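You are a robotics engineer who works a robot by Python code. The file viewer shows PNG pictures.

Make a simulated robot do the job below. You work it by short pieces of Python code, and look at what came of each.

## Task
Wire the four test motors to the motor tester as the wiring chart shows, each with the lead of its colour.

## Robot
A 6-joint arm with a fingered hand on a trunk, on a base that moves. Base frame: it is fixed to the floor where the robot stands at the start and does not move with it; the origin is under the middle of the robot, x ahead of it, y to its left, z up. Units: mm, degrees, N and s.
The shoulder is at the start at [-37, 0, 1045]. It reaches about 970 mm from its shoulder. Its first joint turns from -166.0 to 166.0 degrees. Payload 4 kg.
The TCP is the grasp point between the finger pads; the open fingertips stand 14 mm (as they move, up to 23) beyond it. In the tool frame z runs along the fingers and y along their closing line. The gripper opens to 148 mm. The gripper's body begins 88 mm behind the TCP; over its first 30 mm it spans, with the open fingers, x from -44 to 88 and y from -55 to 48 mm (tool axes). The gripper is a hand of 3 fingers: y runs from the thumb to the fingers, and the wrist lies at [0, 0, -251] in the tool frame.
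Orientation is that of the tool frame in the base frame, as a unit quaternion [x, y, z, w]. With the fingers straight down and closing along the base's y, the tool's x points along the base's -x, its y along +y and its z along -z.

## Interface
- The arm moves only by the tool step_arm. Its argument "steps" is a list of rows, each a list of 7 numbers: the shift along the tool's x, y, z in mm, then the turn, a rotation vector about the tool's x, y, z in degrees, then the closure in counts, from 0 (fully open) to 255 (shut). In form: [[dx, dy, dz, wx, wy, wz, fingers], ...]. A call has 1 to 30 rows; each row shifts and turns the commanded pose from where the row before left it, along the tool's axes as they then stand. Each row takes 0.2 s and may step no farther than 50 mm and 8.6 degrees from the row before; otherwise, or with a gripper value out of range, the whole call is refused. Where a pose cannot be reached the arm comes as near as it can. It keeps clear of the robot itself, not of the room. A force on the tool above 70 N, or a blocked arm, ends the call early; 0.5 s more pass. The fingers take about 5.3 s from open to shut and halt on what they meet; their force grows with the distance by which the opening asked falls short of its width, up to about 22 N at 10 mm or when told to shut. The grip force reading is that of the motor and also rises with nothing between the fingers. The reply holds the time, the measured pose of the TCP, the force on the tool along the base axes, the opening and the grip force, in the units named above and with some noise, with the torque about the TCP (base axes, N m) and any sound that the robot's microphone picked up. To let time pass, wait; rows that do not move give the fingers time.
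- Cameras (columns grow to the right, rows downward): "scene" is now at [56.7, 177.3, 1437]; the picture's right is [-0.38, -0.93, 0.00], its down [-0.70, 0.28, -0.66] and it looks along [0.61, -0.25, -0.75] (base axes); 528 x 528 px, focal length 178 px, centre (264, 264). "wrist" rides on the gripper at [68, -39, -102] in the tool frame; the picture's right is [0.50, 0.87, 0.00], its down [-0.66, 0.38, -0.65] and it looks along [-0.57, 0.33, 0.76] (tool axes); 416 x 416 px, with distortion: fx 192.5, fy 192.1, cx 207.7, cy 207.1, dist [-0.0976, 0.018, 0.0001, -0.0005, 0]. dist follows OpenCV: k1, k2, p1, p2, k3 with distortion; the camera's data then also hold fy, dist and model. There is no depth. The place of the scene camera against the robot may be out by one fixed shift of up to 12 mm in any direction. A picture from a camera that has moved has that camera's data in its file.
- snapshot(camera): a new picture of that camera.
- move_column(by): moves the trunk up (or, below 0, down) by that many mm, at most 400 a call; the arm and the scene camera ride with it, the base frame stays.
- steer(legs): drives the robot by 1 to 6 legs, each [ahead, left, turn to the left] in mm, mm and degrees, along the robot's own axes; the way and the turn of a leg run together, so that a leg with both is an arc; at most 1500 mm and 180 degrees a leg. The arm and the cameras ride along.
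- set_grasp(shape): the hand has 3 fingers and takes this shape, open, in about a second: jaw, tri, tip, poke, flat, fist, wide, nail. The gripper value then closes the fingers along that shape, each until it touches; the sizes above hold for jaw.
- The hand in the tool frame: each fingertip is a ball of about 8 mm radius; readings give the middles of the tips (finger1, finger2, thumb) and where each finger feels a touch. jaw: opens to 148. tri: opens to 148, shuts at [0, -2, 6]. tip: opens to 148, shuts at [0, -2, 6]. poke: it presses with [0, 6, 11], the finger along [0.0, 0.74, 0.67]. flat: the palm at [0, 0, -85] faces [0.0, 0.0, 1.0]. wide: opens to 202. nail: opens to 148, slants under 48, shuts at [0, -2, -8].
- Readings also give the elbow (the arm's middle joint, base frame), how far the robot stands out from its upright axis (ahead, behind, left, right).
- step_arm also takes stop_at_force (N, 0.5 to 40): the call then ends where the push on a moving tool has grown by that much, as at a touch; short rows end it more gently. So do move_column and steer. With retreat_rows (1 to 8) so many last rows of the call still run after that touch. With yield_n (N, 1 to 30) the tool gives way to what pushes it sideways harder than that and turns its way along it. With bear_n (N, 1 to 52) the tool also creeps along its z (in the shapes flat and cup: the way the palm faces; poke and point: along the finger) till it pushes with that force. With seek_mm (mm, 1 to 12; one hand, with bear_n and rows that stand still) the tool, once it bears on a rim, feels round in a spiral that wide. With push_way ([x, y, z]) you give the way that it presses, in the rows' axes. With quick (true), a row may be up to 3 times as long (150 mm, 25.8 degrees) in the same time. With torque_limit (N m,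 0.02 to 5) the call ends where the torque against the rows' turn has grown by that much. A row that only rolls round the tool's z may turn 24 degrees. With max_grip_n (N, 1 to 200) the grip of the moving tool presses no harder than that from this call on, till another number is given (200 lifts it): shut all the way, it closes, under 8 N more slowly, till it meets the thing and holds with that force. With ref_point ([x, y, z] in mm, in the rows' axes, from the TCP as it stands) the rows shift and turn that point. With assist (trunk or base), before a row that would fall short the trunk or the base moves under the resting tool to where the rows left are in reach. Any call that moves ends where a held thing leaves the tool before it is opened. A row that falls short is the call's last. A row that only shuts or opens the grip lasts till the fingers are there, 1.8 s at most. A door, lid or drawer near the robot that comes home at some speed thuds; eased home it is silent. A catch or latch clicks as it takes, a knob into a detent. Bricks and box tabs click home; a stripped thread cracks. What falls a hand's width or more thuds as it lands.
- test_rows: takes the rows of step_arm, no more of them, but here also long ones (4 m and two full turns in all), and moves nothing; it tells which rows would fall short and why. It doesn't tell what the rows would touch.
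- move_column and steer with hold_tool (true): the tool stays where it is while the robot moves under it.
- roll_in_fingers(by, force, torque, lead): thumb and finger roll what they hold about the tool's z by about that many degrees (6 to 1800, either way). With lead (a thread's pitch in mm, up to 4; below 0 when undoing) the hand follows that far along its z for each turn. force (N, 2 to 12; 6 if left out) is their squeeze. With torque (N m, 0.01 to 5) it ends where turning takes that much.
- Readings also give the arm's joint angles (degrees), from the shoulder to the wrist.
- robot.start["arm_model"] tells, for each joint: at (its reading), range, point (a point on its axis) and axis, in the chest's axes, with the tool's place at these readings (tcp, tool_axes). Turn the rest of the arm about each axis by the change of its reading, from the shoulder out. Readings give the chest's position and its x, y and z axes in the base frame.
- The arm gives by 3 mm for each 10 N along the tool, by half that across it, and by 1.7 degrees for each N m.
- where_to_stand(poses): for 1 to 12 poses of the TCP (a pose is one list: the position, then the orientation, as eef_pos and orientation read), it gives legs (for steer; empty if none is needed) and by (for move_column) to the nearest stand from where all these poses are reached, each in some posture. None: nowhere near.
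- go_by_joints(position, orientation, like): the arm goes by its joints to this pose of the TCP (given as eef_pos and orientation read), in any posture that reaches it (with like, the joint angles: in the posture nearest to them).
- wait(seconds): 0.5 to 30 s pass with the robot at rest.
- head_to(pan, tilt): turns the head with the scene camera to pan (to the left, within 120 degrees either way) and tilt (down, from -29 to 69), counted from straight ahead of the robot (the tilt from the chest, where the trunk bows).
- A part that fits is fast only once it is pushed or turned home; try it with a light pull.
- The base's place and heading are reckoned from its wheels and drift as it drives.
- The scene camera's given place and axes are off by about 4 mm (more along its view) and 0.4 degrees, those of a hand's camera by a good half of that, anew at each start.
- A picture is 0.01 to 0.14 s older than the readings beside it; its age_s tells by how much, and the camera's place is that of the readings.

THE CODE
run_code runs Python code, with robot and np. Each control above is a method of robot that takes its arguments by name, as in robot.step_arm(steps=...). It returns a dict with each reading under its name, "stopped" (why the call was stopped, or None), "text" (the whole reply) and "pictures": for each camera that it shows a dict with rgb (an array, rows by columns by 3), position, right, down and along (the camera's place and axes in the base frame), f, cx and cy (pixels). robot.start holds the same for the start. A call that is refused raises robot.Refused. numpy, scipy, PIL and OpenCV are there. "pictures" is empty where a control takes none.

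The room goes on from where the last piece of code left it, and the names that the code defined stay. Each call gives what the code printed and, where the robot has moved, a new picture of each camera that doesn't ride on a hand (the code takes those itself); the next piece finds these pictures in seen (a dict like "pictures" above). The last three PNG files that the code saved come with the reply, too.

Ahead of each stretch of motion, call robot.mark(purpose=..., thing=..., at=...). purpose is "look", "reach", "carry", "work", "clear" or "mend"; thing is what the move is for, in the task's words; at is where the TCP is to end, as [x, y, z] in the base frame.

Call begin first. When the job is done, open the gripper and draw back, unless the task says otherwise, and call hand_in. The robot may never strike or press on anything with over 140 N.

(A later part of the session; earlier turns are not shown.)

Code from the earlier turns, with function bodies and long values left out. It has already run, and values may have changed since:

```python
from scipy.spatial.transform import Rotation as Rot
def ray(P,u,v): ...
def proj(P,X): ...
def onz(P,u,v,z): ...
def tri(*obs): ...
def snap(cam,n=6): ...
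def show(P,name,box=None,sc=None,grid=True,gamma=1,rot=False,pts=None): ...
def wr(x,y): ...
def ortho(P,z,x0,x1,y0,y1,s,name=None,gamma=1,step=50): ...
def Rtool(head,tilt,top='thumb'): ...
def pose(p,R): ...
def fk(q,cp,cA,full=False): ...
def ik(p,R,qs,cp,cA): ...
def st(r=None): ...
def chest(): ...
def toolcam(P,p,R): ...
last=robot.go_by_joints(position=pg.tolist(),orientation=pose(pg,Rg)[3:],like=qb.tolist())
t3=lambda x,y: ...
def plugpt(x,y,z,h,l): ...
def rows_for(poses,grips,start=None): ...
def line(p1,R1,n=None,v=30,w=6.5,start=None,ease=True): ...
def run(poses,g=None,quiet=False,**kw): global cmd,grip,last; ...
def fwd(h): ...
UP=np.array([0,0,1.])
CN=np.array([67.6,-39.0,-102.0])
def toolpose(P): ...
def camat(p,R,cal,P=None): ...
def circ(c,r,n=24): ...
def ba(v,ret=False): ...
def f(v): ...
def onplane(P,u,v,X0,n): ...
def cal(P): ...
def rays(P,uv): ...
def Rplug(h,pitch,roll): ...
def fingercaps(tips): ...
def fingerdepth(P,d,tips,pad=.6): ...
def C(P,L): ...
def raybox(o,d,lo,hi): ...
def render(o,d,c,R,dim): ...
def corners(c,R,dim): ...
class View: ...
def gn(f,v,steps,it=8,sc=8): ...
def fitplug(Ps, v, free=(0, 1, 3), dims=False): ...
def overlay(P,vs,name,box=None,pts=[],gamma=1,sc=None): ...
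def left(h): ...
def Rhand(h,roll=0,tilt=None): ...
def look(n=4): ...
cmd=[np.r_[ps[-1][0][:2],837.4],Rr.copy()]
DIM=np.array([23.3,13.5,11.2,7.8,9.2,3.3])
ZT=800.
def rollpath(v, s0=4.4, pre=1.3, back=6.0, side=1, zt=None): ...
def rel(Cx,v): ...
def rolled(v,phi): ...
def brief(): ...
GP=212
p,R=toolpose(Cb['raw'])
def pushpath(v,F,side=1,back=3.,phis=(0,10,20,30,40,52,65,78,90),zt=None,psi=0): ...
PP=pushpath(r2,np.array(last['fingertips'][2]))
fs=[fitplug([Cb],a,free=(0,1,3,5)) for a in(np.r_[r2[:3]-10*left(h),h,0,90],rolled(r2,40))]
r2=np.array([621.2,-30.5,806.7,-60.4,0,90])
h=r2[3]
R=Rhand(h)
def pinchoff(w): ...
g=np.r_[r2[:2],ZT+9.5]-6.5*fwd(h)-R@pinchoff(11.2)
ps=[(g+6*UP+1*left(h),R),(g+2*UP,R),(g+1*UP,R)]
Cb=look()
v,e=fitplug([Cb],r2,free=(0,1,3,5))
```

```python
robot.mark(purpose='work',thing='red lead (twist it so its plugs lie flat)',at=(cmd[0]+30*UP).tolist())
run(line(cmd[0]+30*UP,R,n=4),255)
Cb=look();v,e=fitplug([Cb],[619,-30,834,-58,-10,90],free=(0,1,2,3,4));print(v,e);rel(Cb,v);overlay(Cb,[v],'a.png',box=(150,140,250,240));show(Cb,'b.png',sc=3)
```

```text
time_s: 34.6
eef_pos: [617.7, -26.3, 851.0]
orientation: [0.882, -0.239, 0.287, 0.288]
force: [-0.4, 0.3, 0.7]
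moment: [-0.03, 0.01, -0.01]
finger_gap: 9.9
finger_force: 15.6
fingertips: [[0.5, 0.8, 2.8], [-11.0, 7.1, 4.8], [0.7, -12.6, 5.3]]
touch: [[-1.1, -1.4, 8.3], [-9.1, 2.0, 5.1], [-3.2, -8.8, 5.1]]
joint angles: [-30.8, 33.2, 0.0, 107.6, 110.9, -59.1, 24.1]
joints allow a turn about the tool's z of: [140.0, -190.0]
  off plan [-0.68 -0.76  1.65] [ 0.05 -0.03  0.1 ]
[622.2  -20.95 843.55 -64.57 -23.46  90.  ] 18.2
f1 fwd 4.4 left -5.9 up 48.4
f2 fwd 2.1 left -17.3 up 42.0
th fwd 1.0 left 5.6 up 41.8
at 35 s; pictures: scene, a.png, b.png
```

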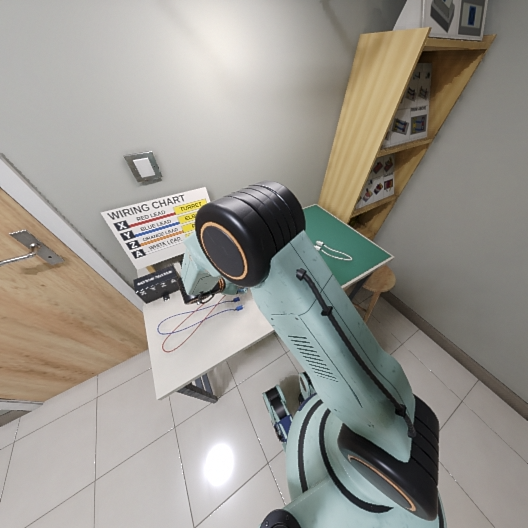

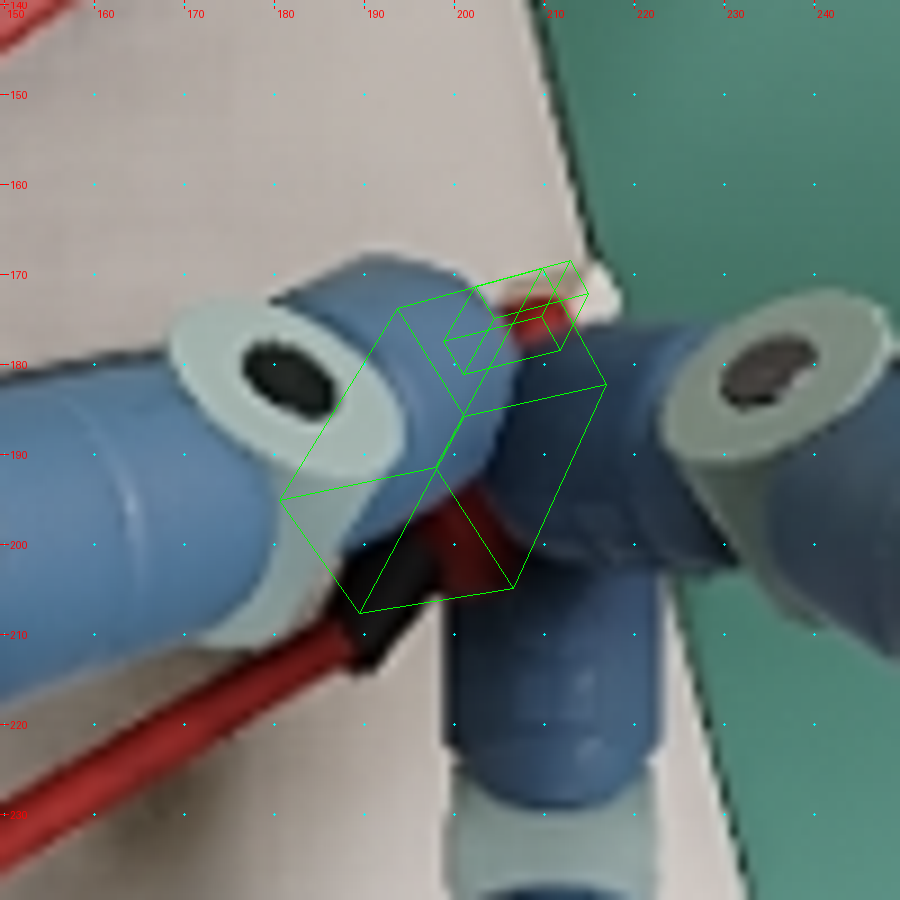

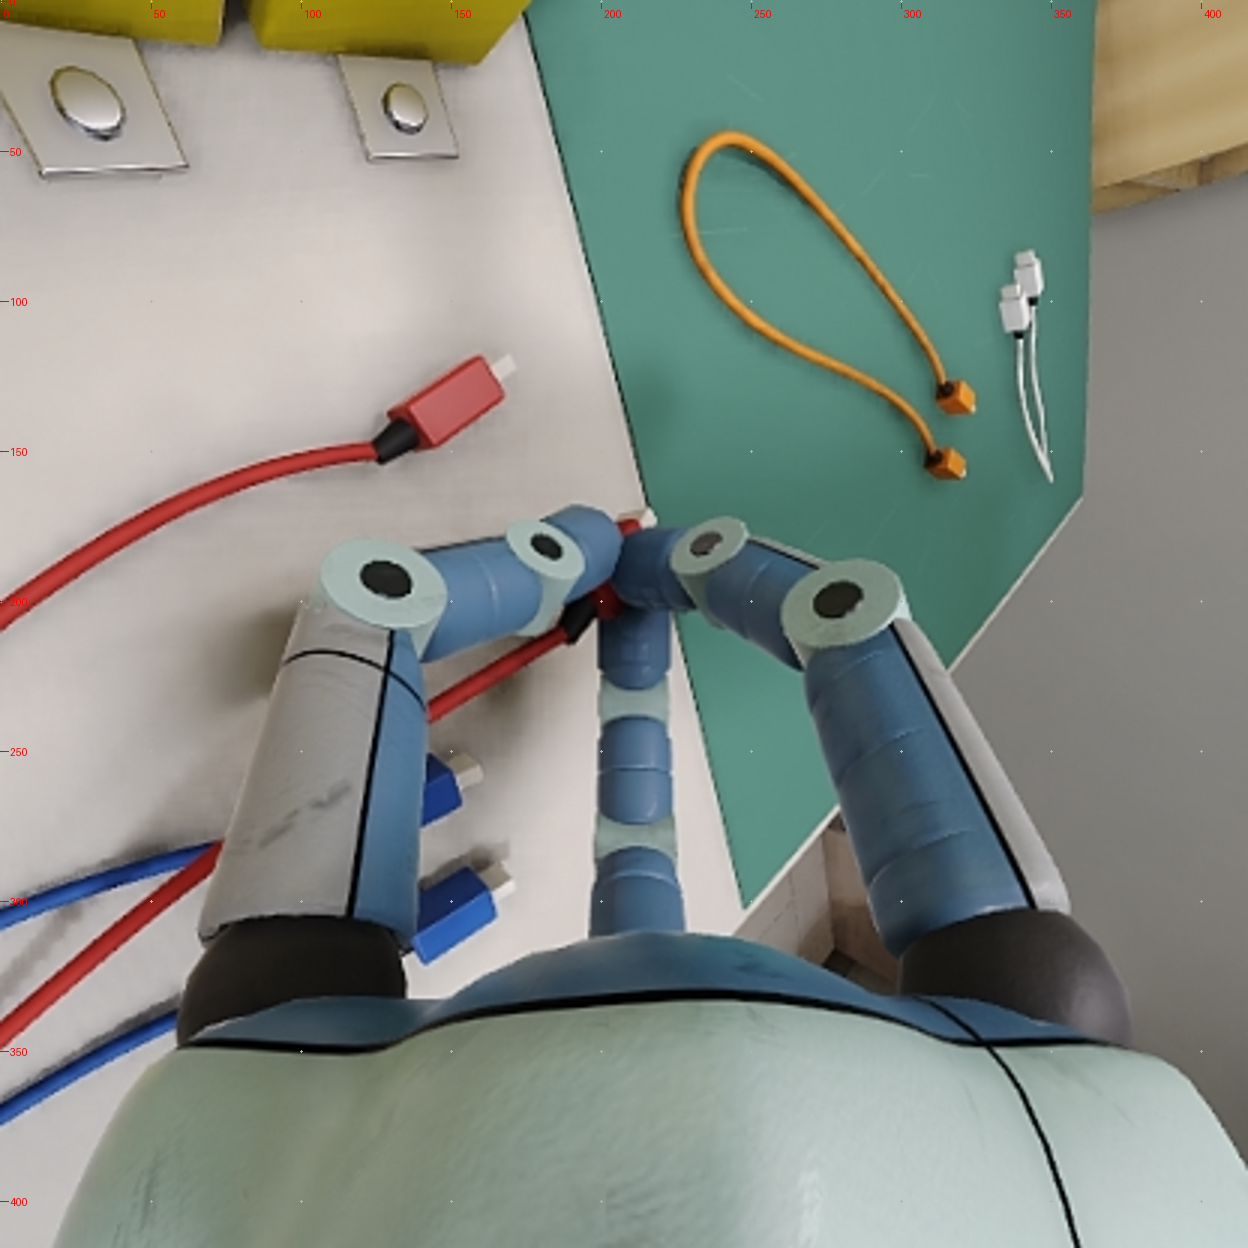

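```python
Rz=lambda a:Rot.from_euler('z',a,degrees=True).as_matrix()
r1,e=fitplug([Cb],[661.3,-11.1,806.7,-65.3,0,90]);print(r1,e)
ph0=cmd[0].copy();Rh0=cmd[1].copy()
run(line(ph0,Rh0@Rz(-100),n=7),255,quiet=True);brief()
Cb=look();overlay(Cb,[r1],'a.png',box=(0,0,416,416),sc=3)
```

```text
[662.36 -10.54 806.7  -66.37   0.    90.  ] 8.2
F fwd 0.0 left 0.9 up -1.6 [[0.5, 0.8, 2.8], [-10.9, 8.0, 5.1], [0.7, -12.6, 5.3]] [[-2.1, 0.0, 8.5], [-8.2, 1.8, 4.9], [-3.1, -6.6, 5.6]] None []
at 37 s; pictures: scene, a.png
```

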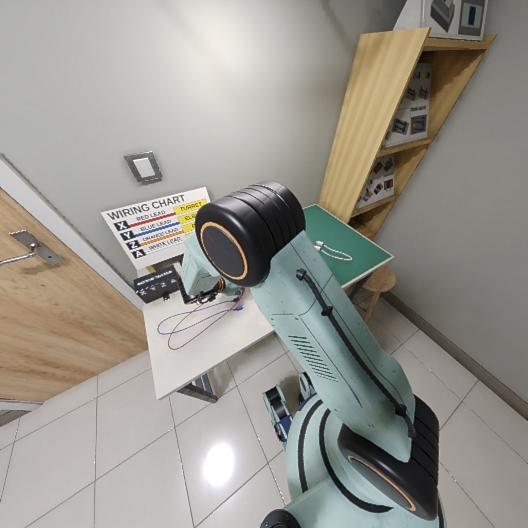

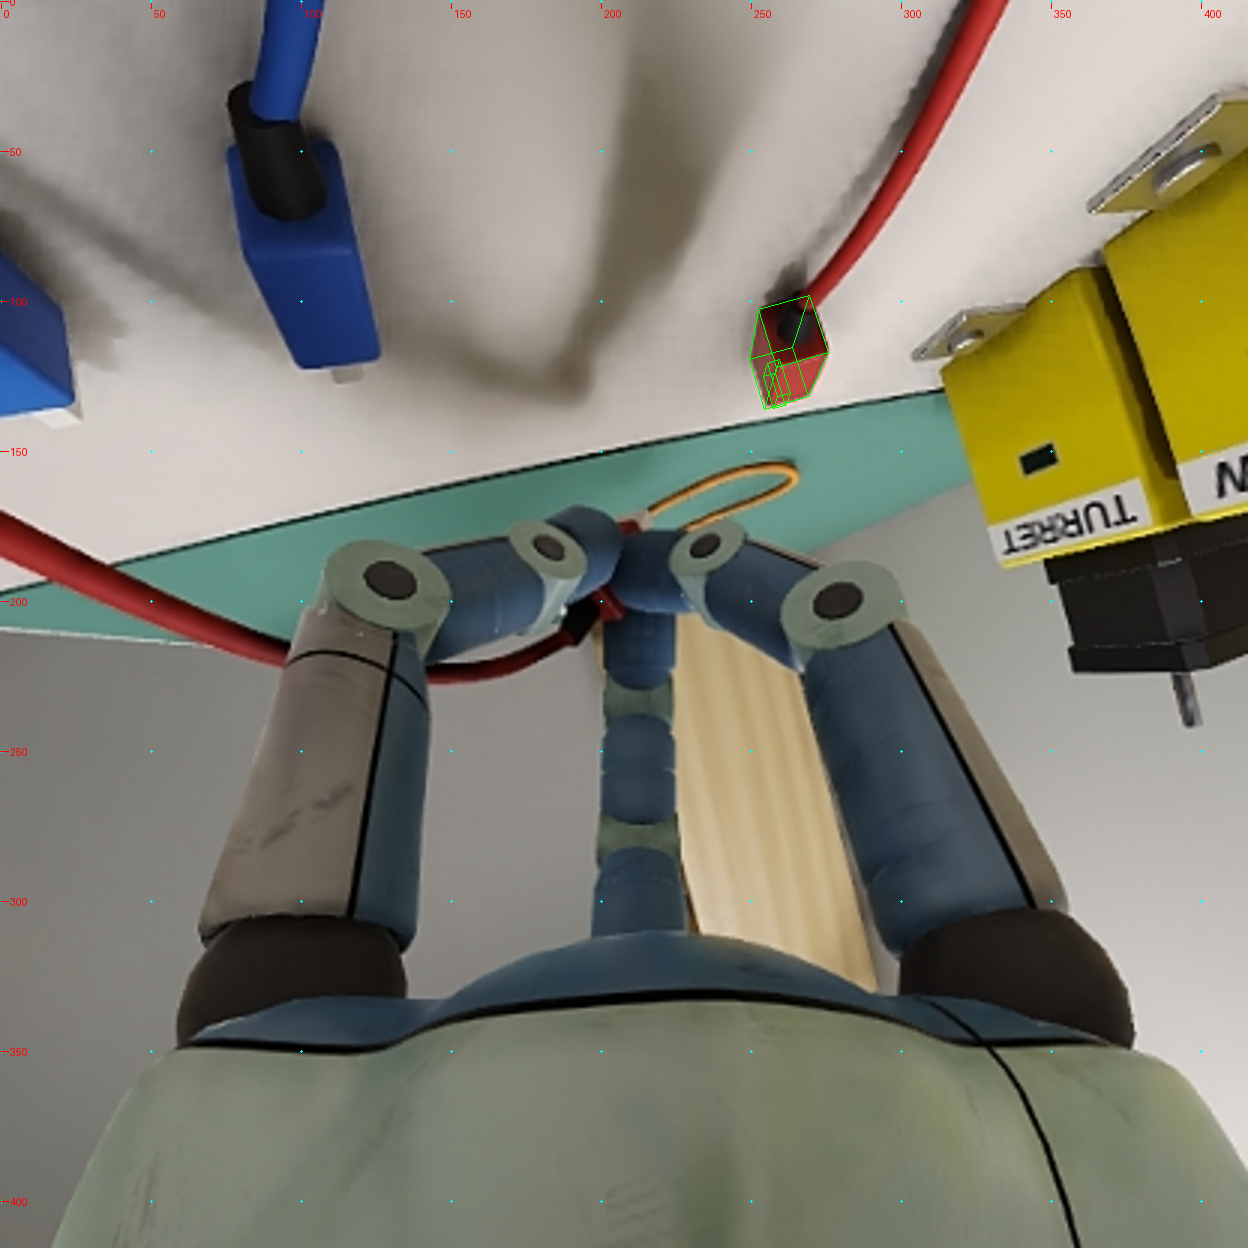

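```python
C10=Cb
run(line(ph0,Rh0@Rz(-183),n=6),255,quiet=True);brief()
C11=Cb=look();overlay(Cb,[r1],'a.png',box=(0,0,416,416),sc=3)
show(C10,'b.png',box=(320,130,380,180),gamma=.6)
```

```text
F fwd -0.6 left 0.4 up -1.2 [[1.2, 0.5, 2.7], [-10.2, 8.4, 5.0], [0.7, -12.6, 5.3]] [[-2.3, 0.0, 8.8], [-8.6, 2.9, 4.7], [-2.8, -7.2, 5.3]] None []
at 39 s; pictures: scene, a.png, b.png
```

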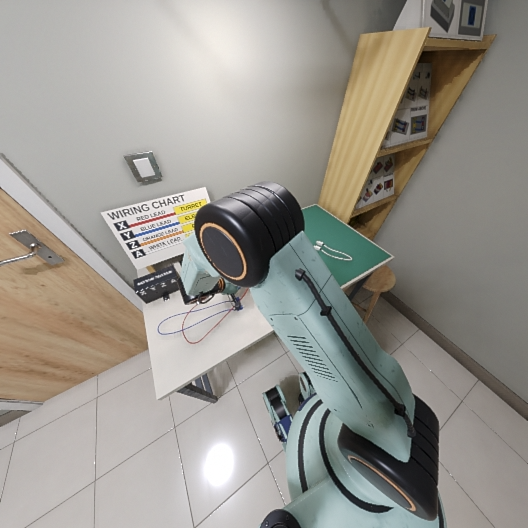

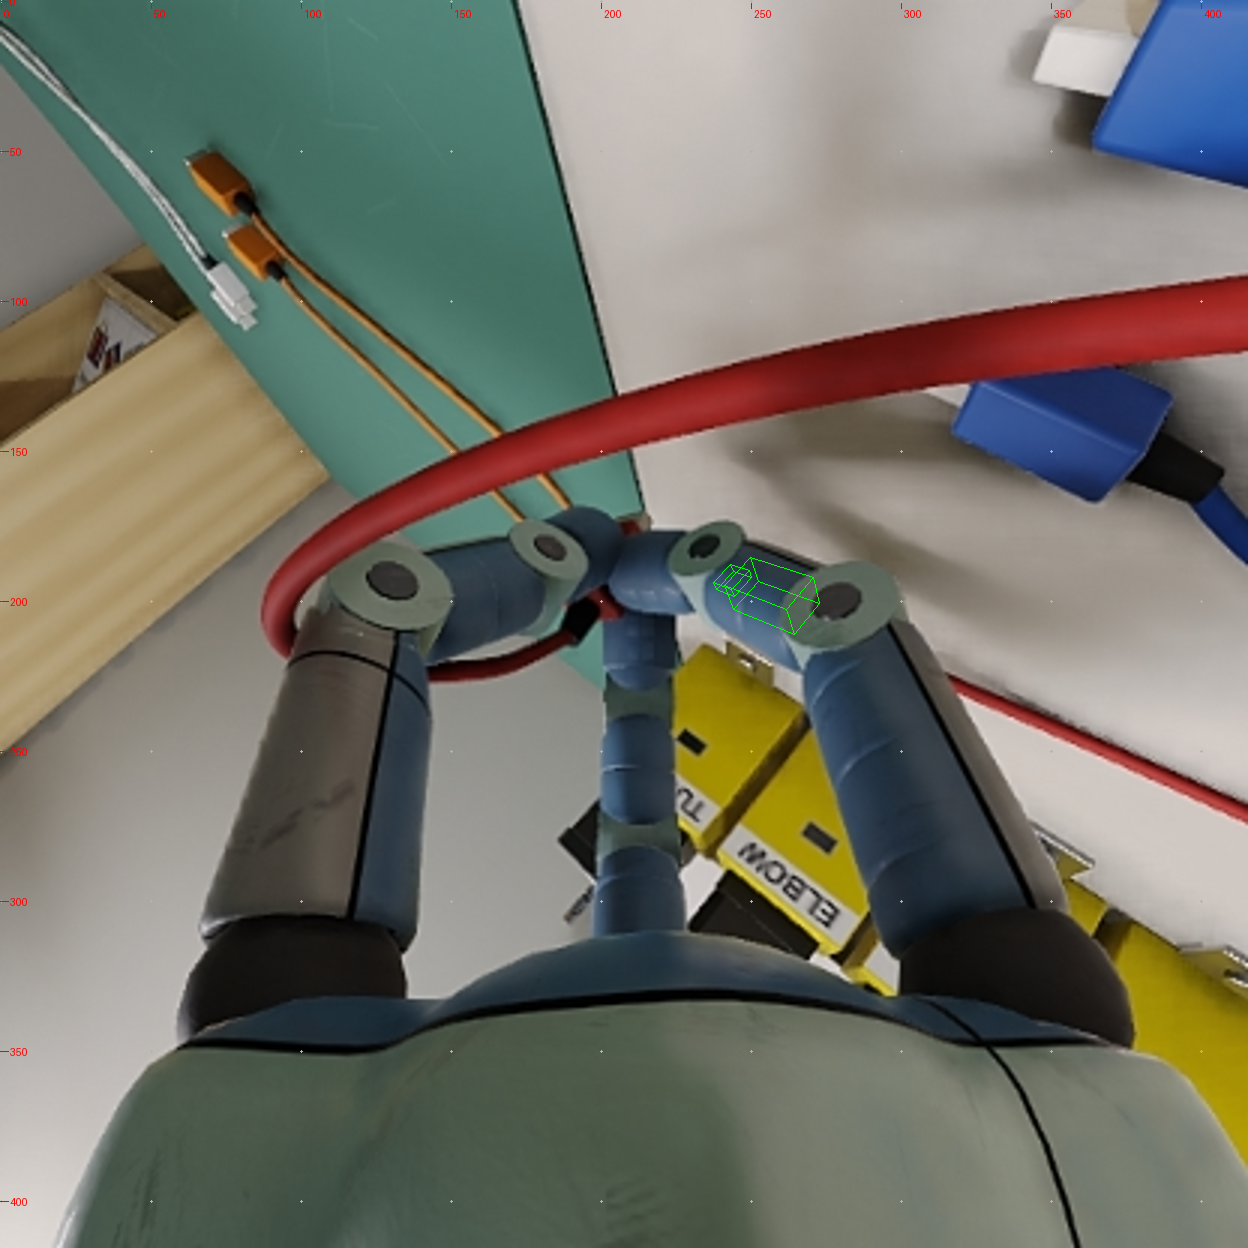

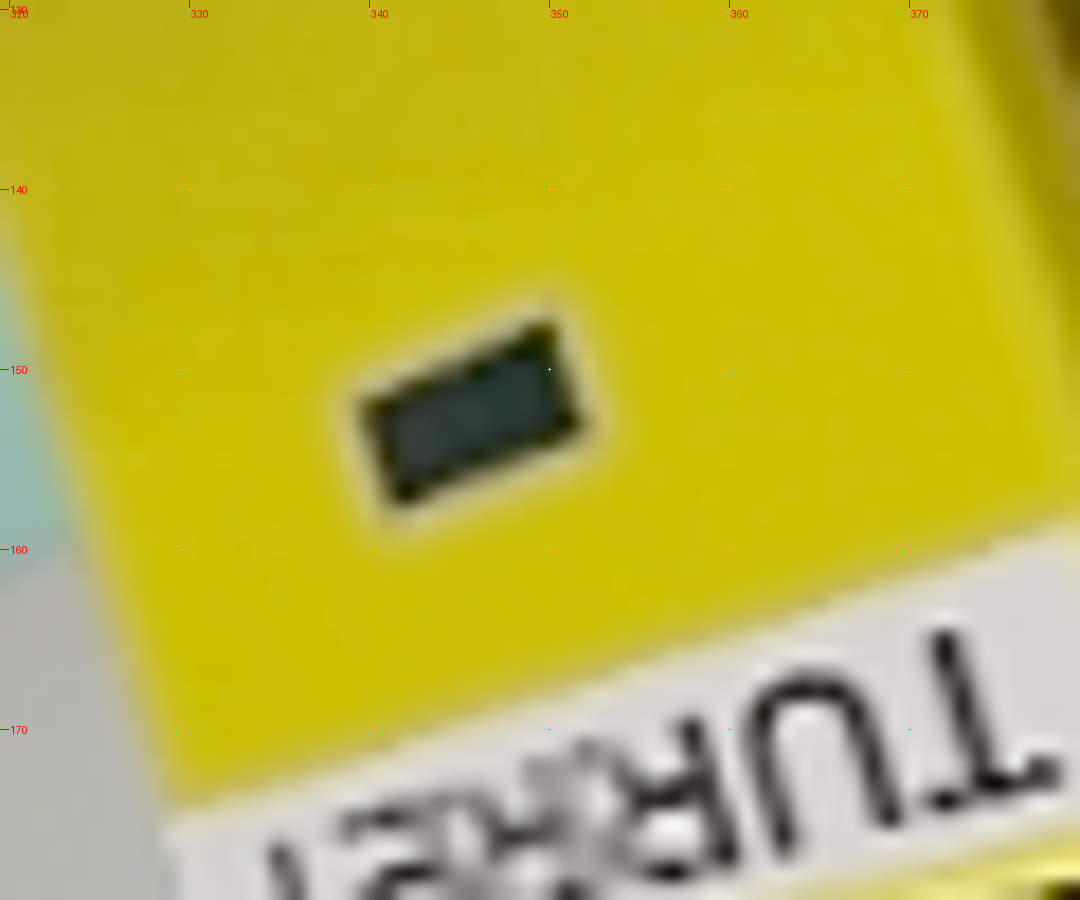

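```python
run(line(ph0,Rh0@Rz(-120),n=4),255,quiet=True);brief()
C12=Cb=look();overlay(Cb,[r1],'a.png',box=(0,0,416,416),sc=3);overlay(Cb,[r1],'b.png')
```

```text
F fwd 0.3 left -0.1 up -0.4 [[1.2, 0.5, 2.7], [-10.2, 8.4, 5.0], [0.2, -11.8, 5.6]] [[-3.5, 0.3, 8.4], [-8.4, 3.8, 5.4], [-2.0, -7.8, 5.5]] None []
at 40 s; pictures: scene, a.png, b.png
```

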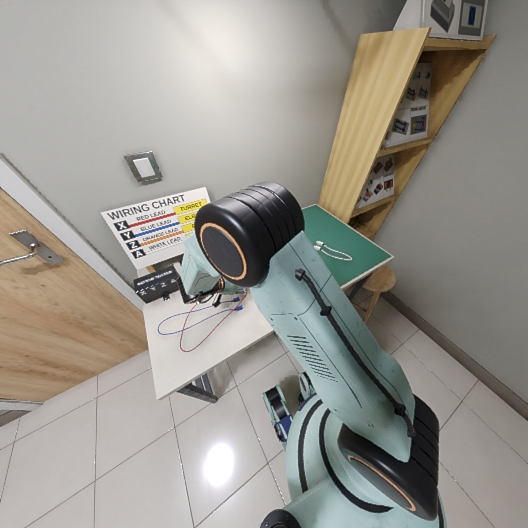

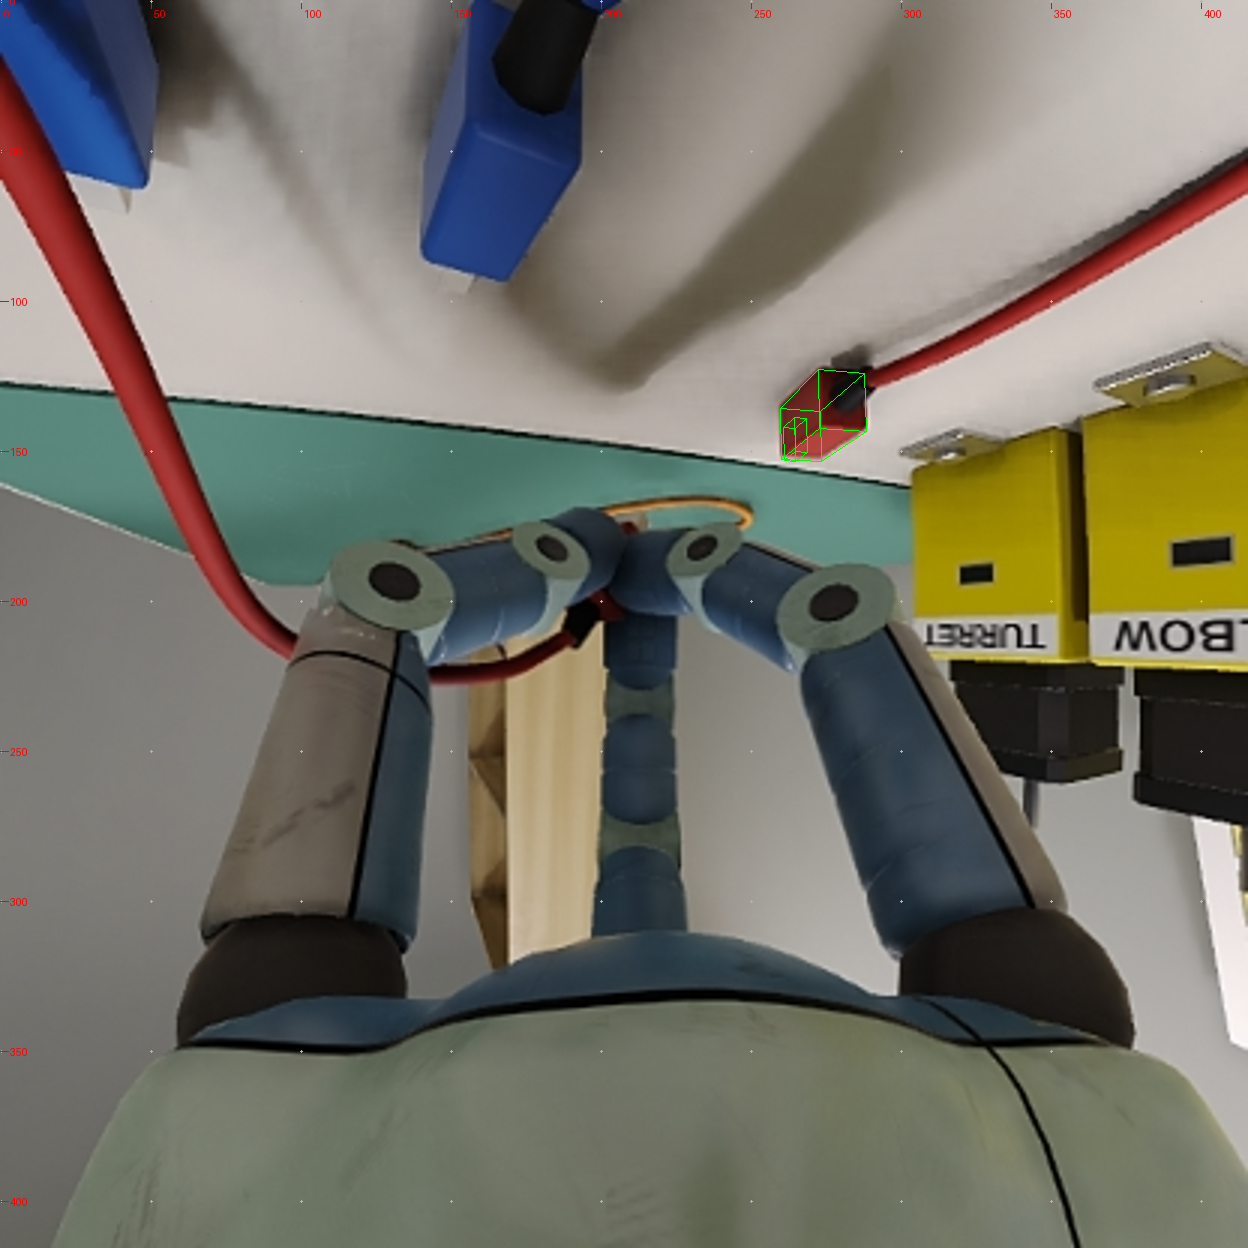

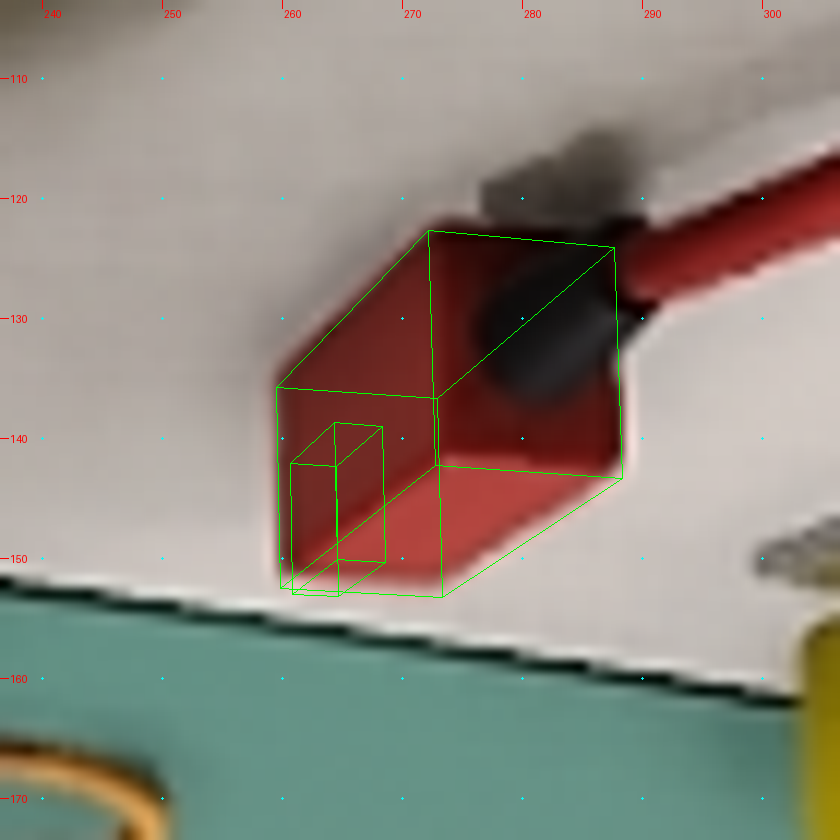

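```python
Rin=Rh0.T@Rplug(-60.4,-5,90)   # plug axes in the tool frame
Rd=Rhand(-35)@Rz(-137);Rp=Rd@Rin;print(Rot.from_matrix(Rp).as_euler('ZYX',degrees=True))
cin=np.array([-5.5,-2,5.3])+Rin@[5,-5.5,0]
low=min((Rd@(cin+Rin@[19.5,a,b]))[2] for a in(-4.6,4.6) for b in(-1.6,1.6));print(low,'cam',Rd@CN)
tg=np.array([610,-110,801.2-low+1.0]);print(tg)
print(ik(tg,Rd,last['joint angles'],*chest()))
robot.mark(purpose='carry',thing='red lead, first plug (lay it flat)',at=tg.tolist())
ps=line(tg+12*UP,Rd,n=7);ps+=line(tg,Rd,n=3,start=ps[-1])
run(ps,255)
Cb=look();show(Cb,'a.png',sc=3)
```

```text
[18.93 59.48 -3.54]
-21.787117283179636 cam [-116.08   53.45   12.78]
[ 610.   -110.    823.99]
(array([-17.07,  27.01,   0.  , 130.27,  63.27, -43.62, -94.31]), np.float64(1.052221868161205e-11))
time_s: 42.1
eef_pos: [608.7, -110.2, 825.8]
orientation: [0.372, 0.834, -0.078, 0.401]
force: [1.4, 1.1, -0.2]
moment: [0.0, 0.01, 0.0]
finger_gap: 7.6
finger_force: 15.4
fingertips: [[1.2, 0.5, 2.7], [-10.2, 8.4, 5.0], [0.0, -11.9, 5.6]]
touch: [[-3.2, 0.3, 8.5], [-7.5, 2.9, 5.8], [-3.0, -7.7, 5.4]]
joint angles: [-17.1, 27.0, 0.0, 130.7, 63.0, -44.0, -93.7]
joints allow a turn about the tool's z of: [260.0, -70.0]
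  off plan [-1.3  -0.2   1.81] [-0.1  -0.18 -0.07]
at 42 s; pictures: scene, a.png
```

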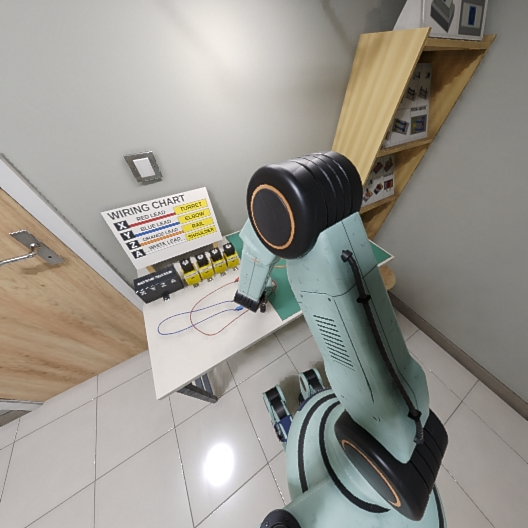

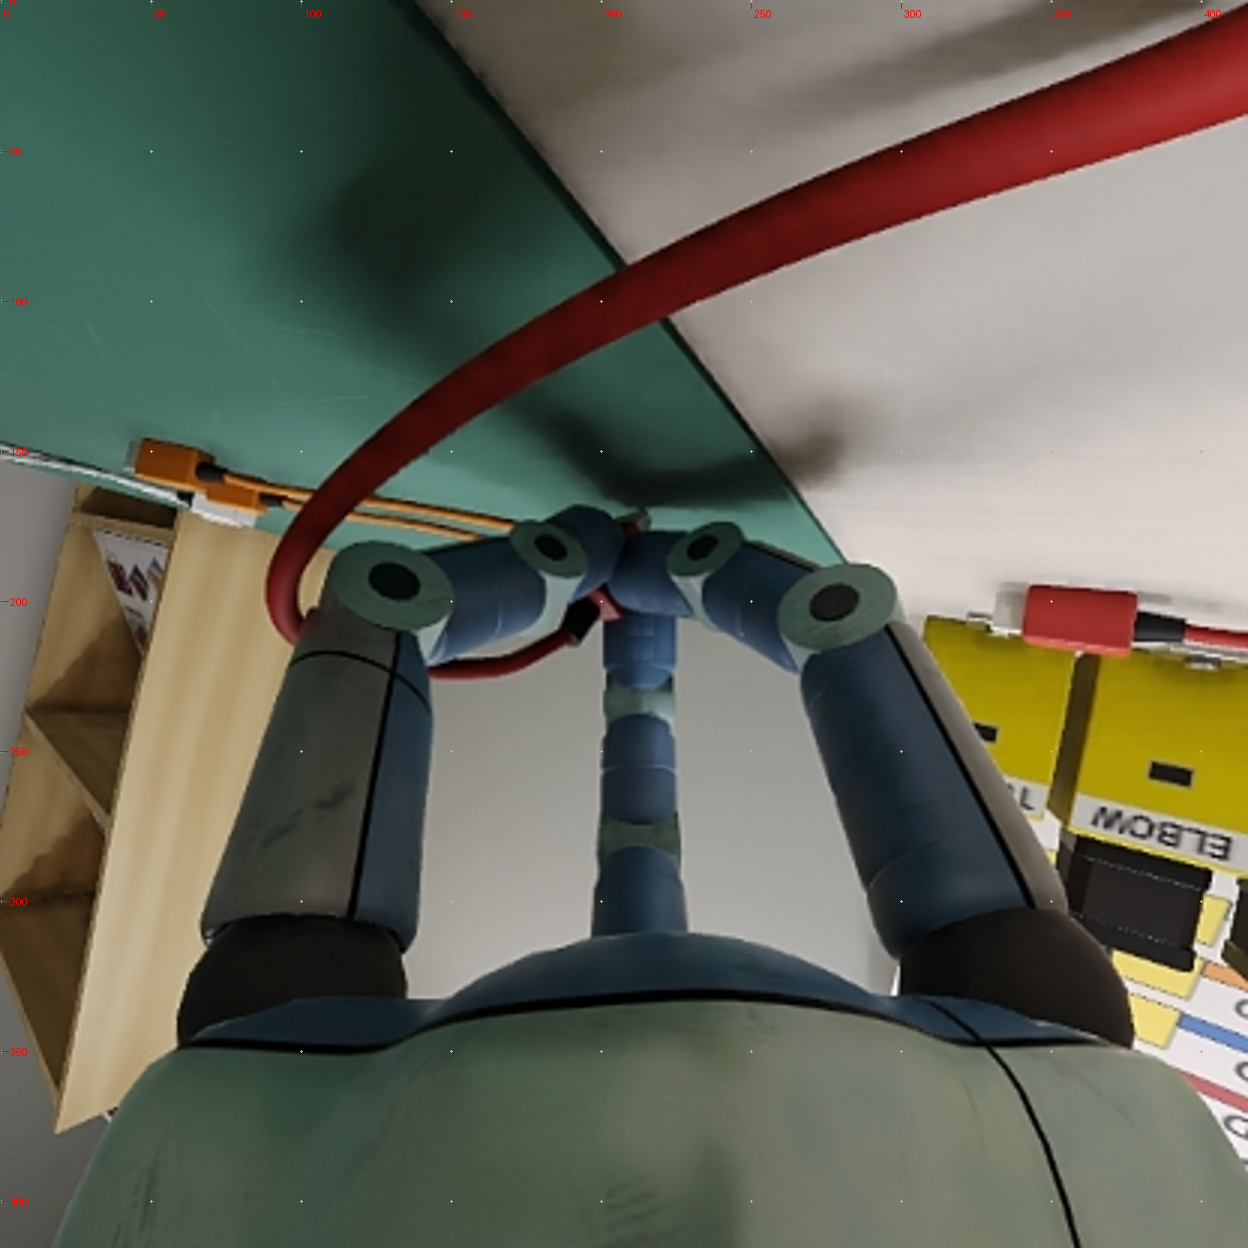

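```python
robot.mark(purpose='clear',thing='red lead, first plug',at=tg.tolist())
run([(tg,Rd)]*3,208)
Cb=look();show(Cb,'a.png',sc=3);show(Cb,'b.png',box=(130,120,260,250))
```

```text
time_s: 43.8
eef_pos: [608.6, -110.2, 826.3]
orientation: [0.373, 0.833, -0.078, 0.402]
force: [0.1, 0.2, 0.9]
mean force: [0.16, -0.02, 0.24]
moment: [0.03, -0.02, -0.01]
finger_gap: 28.3
finger_force: 0.0
fingertips: [[18.0, 11.2, 5.0], [-18.3, 11.4, 5.9], [-0.2, -22.2, 5.8]]
touch: [[25.4, 10.2, 11.1], -, -]
joint angles: [-17.1, 26.9, 0.0, 130.7, 63.0, -44.0, -93.7]
joints allow a turn about the tool's z of: [260.0, -70.0]
  off plan [-1.4  -0.2   2.31] [-0.1  -0.33 -0.2 ]
at 44 s; pictures: scene, a.png, b.png
```

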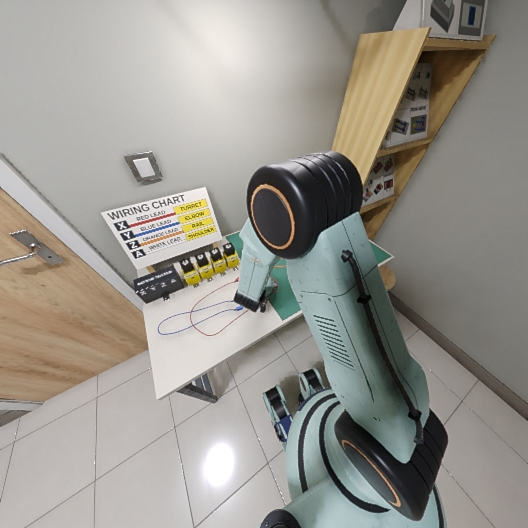

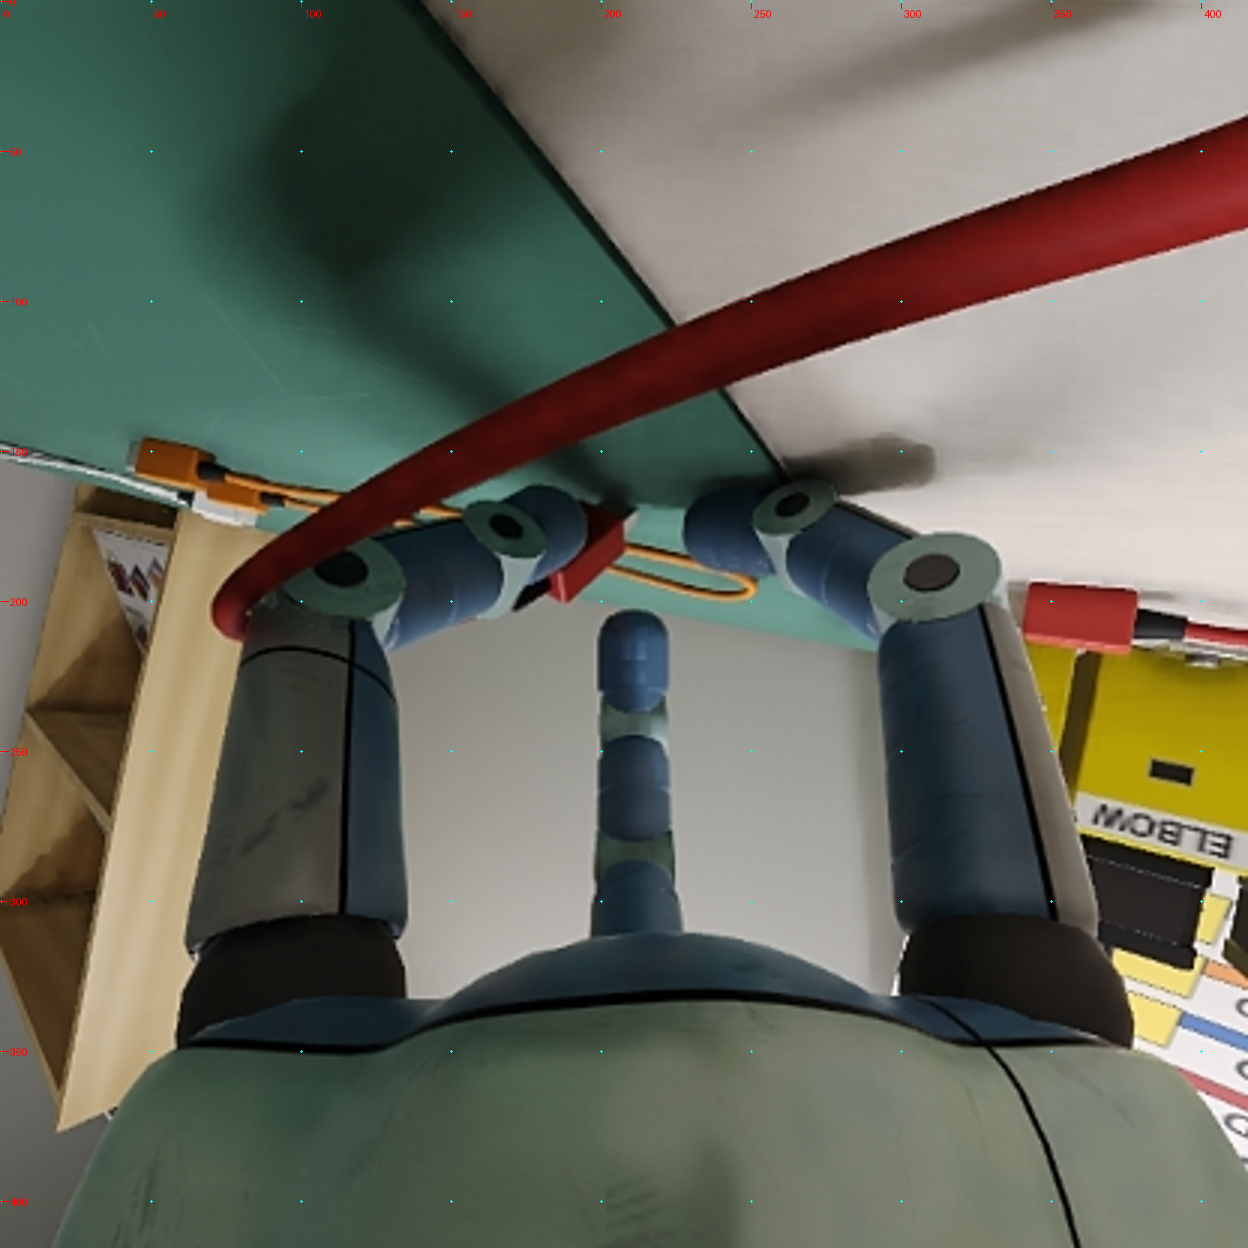

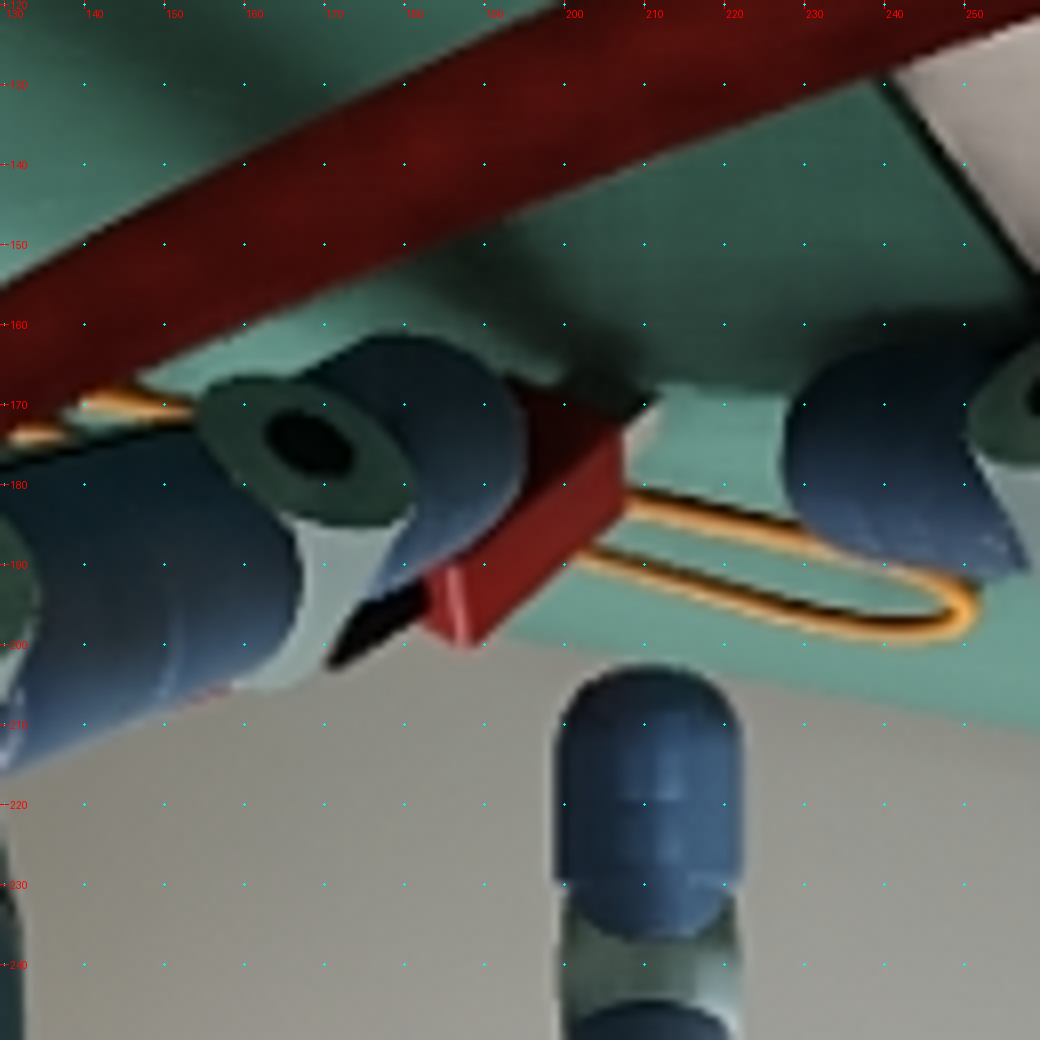

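```python
def via(pts,ns):
    ps=[];s=None
    for (p,R),n in zip(pts,ns):
        ps+=line(p,R,n=n,start=s,ease=False);s=ps[-1]
    return ps
e1=tg-14*fwd(-35)+10*left(-35)+7*UP;e2=tg-22*fwd(-35)+10*left(-35)+12*UP;e3=tg-26*fwd(-20)+2*left(-20)+22*UP
robot.mark(purpose='clear',thing='red lead, first plug',at=e3.tolist())
run(via([(e1,Rhand(-35)@Rz(-110)),(e2,Rhand(-35)@Rz(-60)),(e3,Rhand(-20))],[4,6,8]),208)
Cb=look();show(Cb,'a.png',sc=3);show(Cb,'b.png',box=(150,110,280,240))
```

```text
time_s: 47.8
eef_pos: [588.2, -100.2, 846.3]
orientation: [0.911, 0.078, 0.367, 0.173]
force: [0.0, 0.6, 0.7]
moment: [-0.02, -0.01, -0.04]
finger_gap: 28.3
finger_force: 0.1
fingertips: [[19.2, 10.0, 6.4], [-18.3, 11.4, 5.9], [-0.2, -22.2, 5.8]]
joint angles: [-13.9, 20.2, 0.0, 140.1, 41.3, -41.7, 48.8]
joints allow a turn about the tool's z of: [120.0, -220.0]
  off plan [ 1.95 -0.97  0.31] [-0.04  0.17 -0.26]
at 48 s; pictures: scene, a.png, b.png
```

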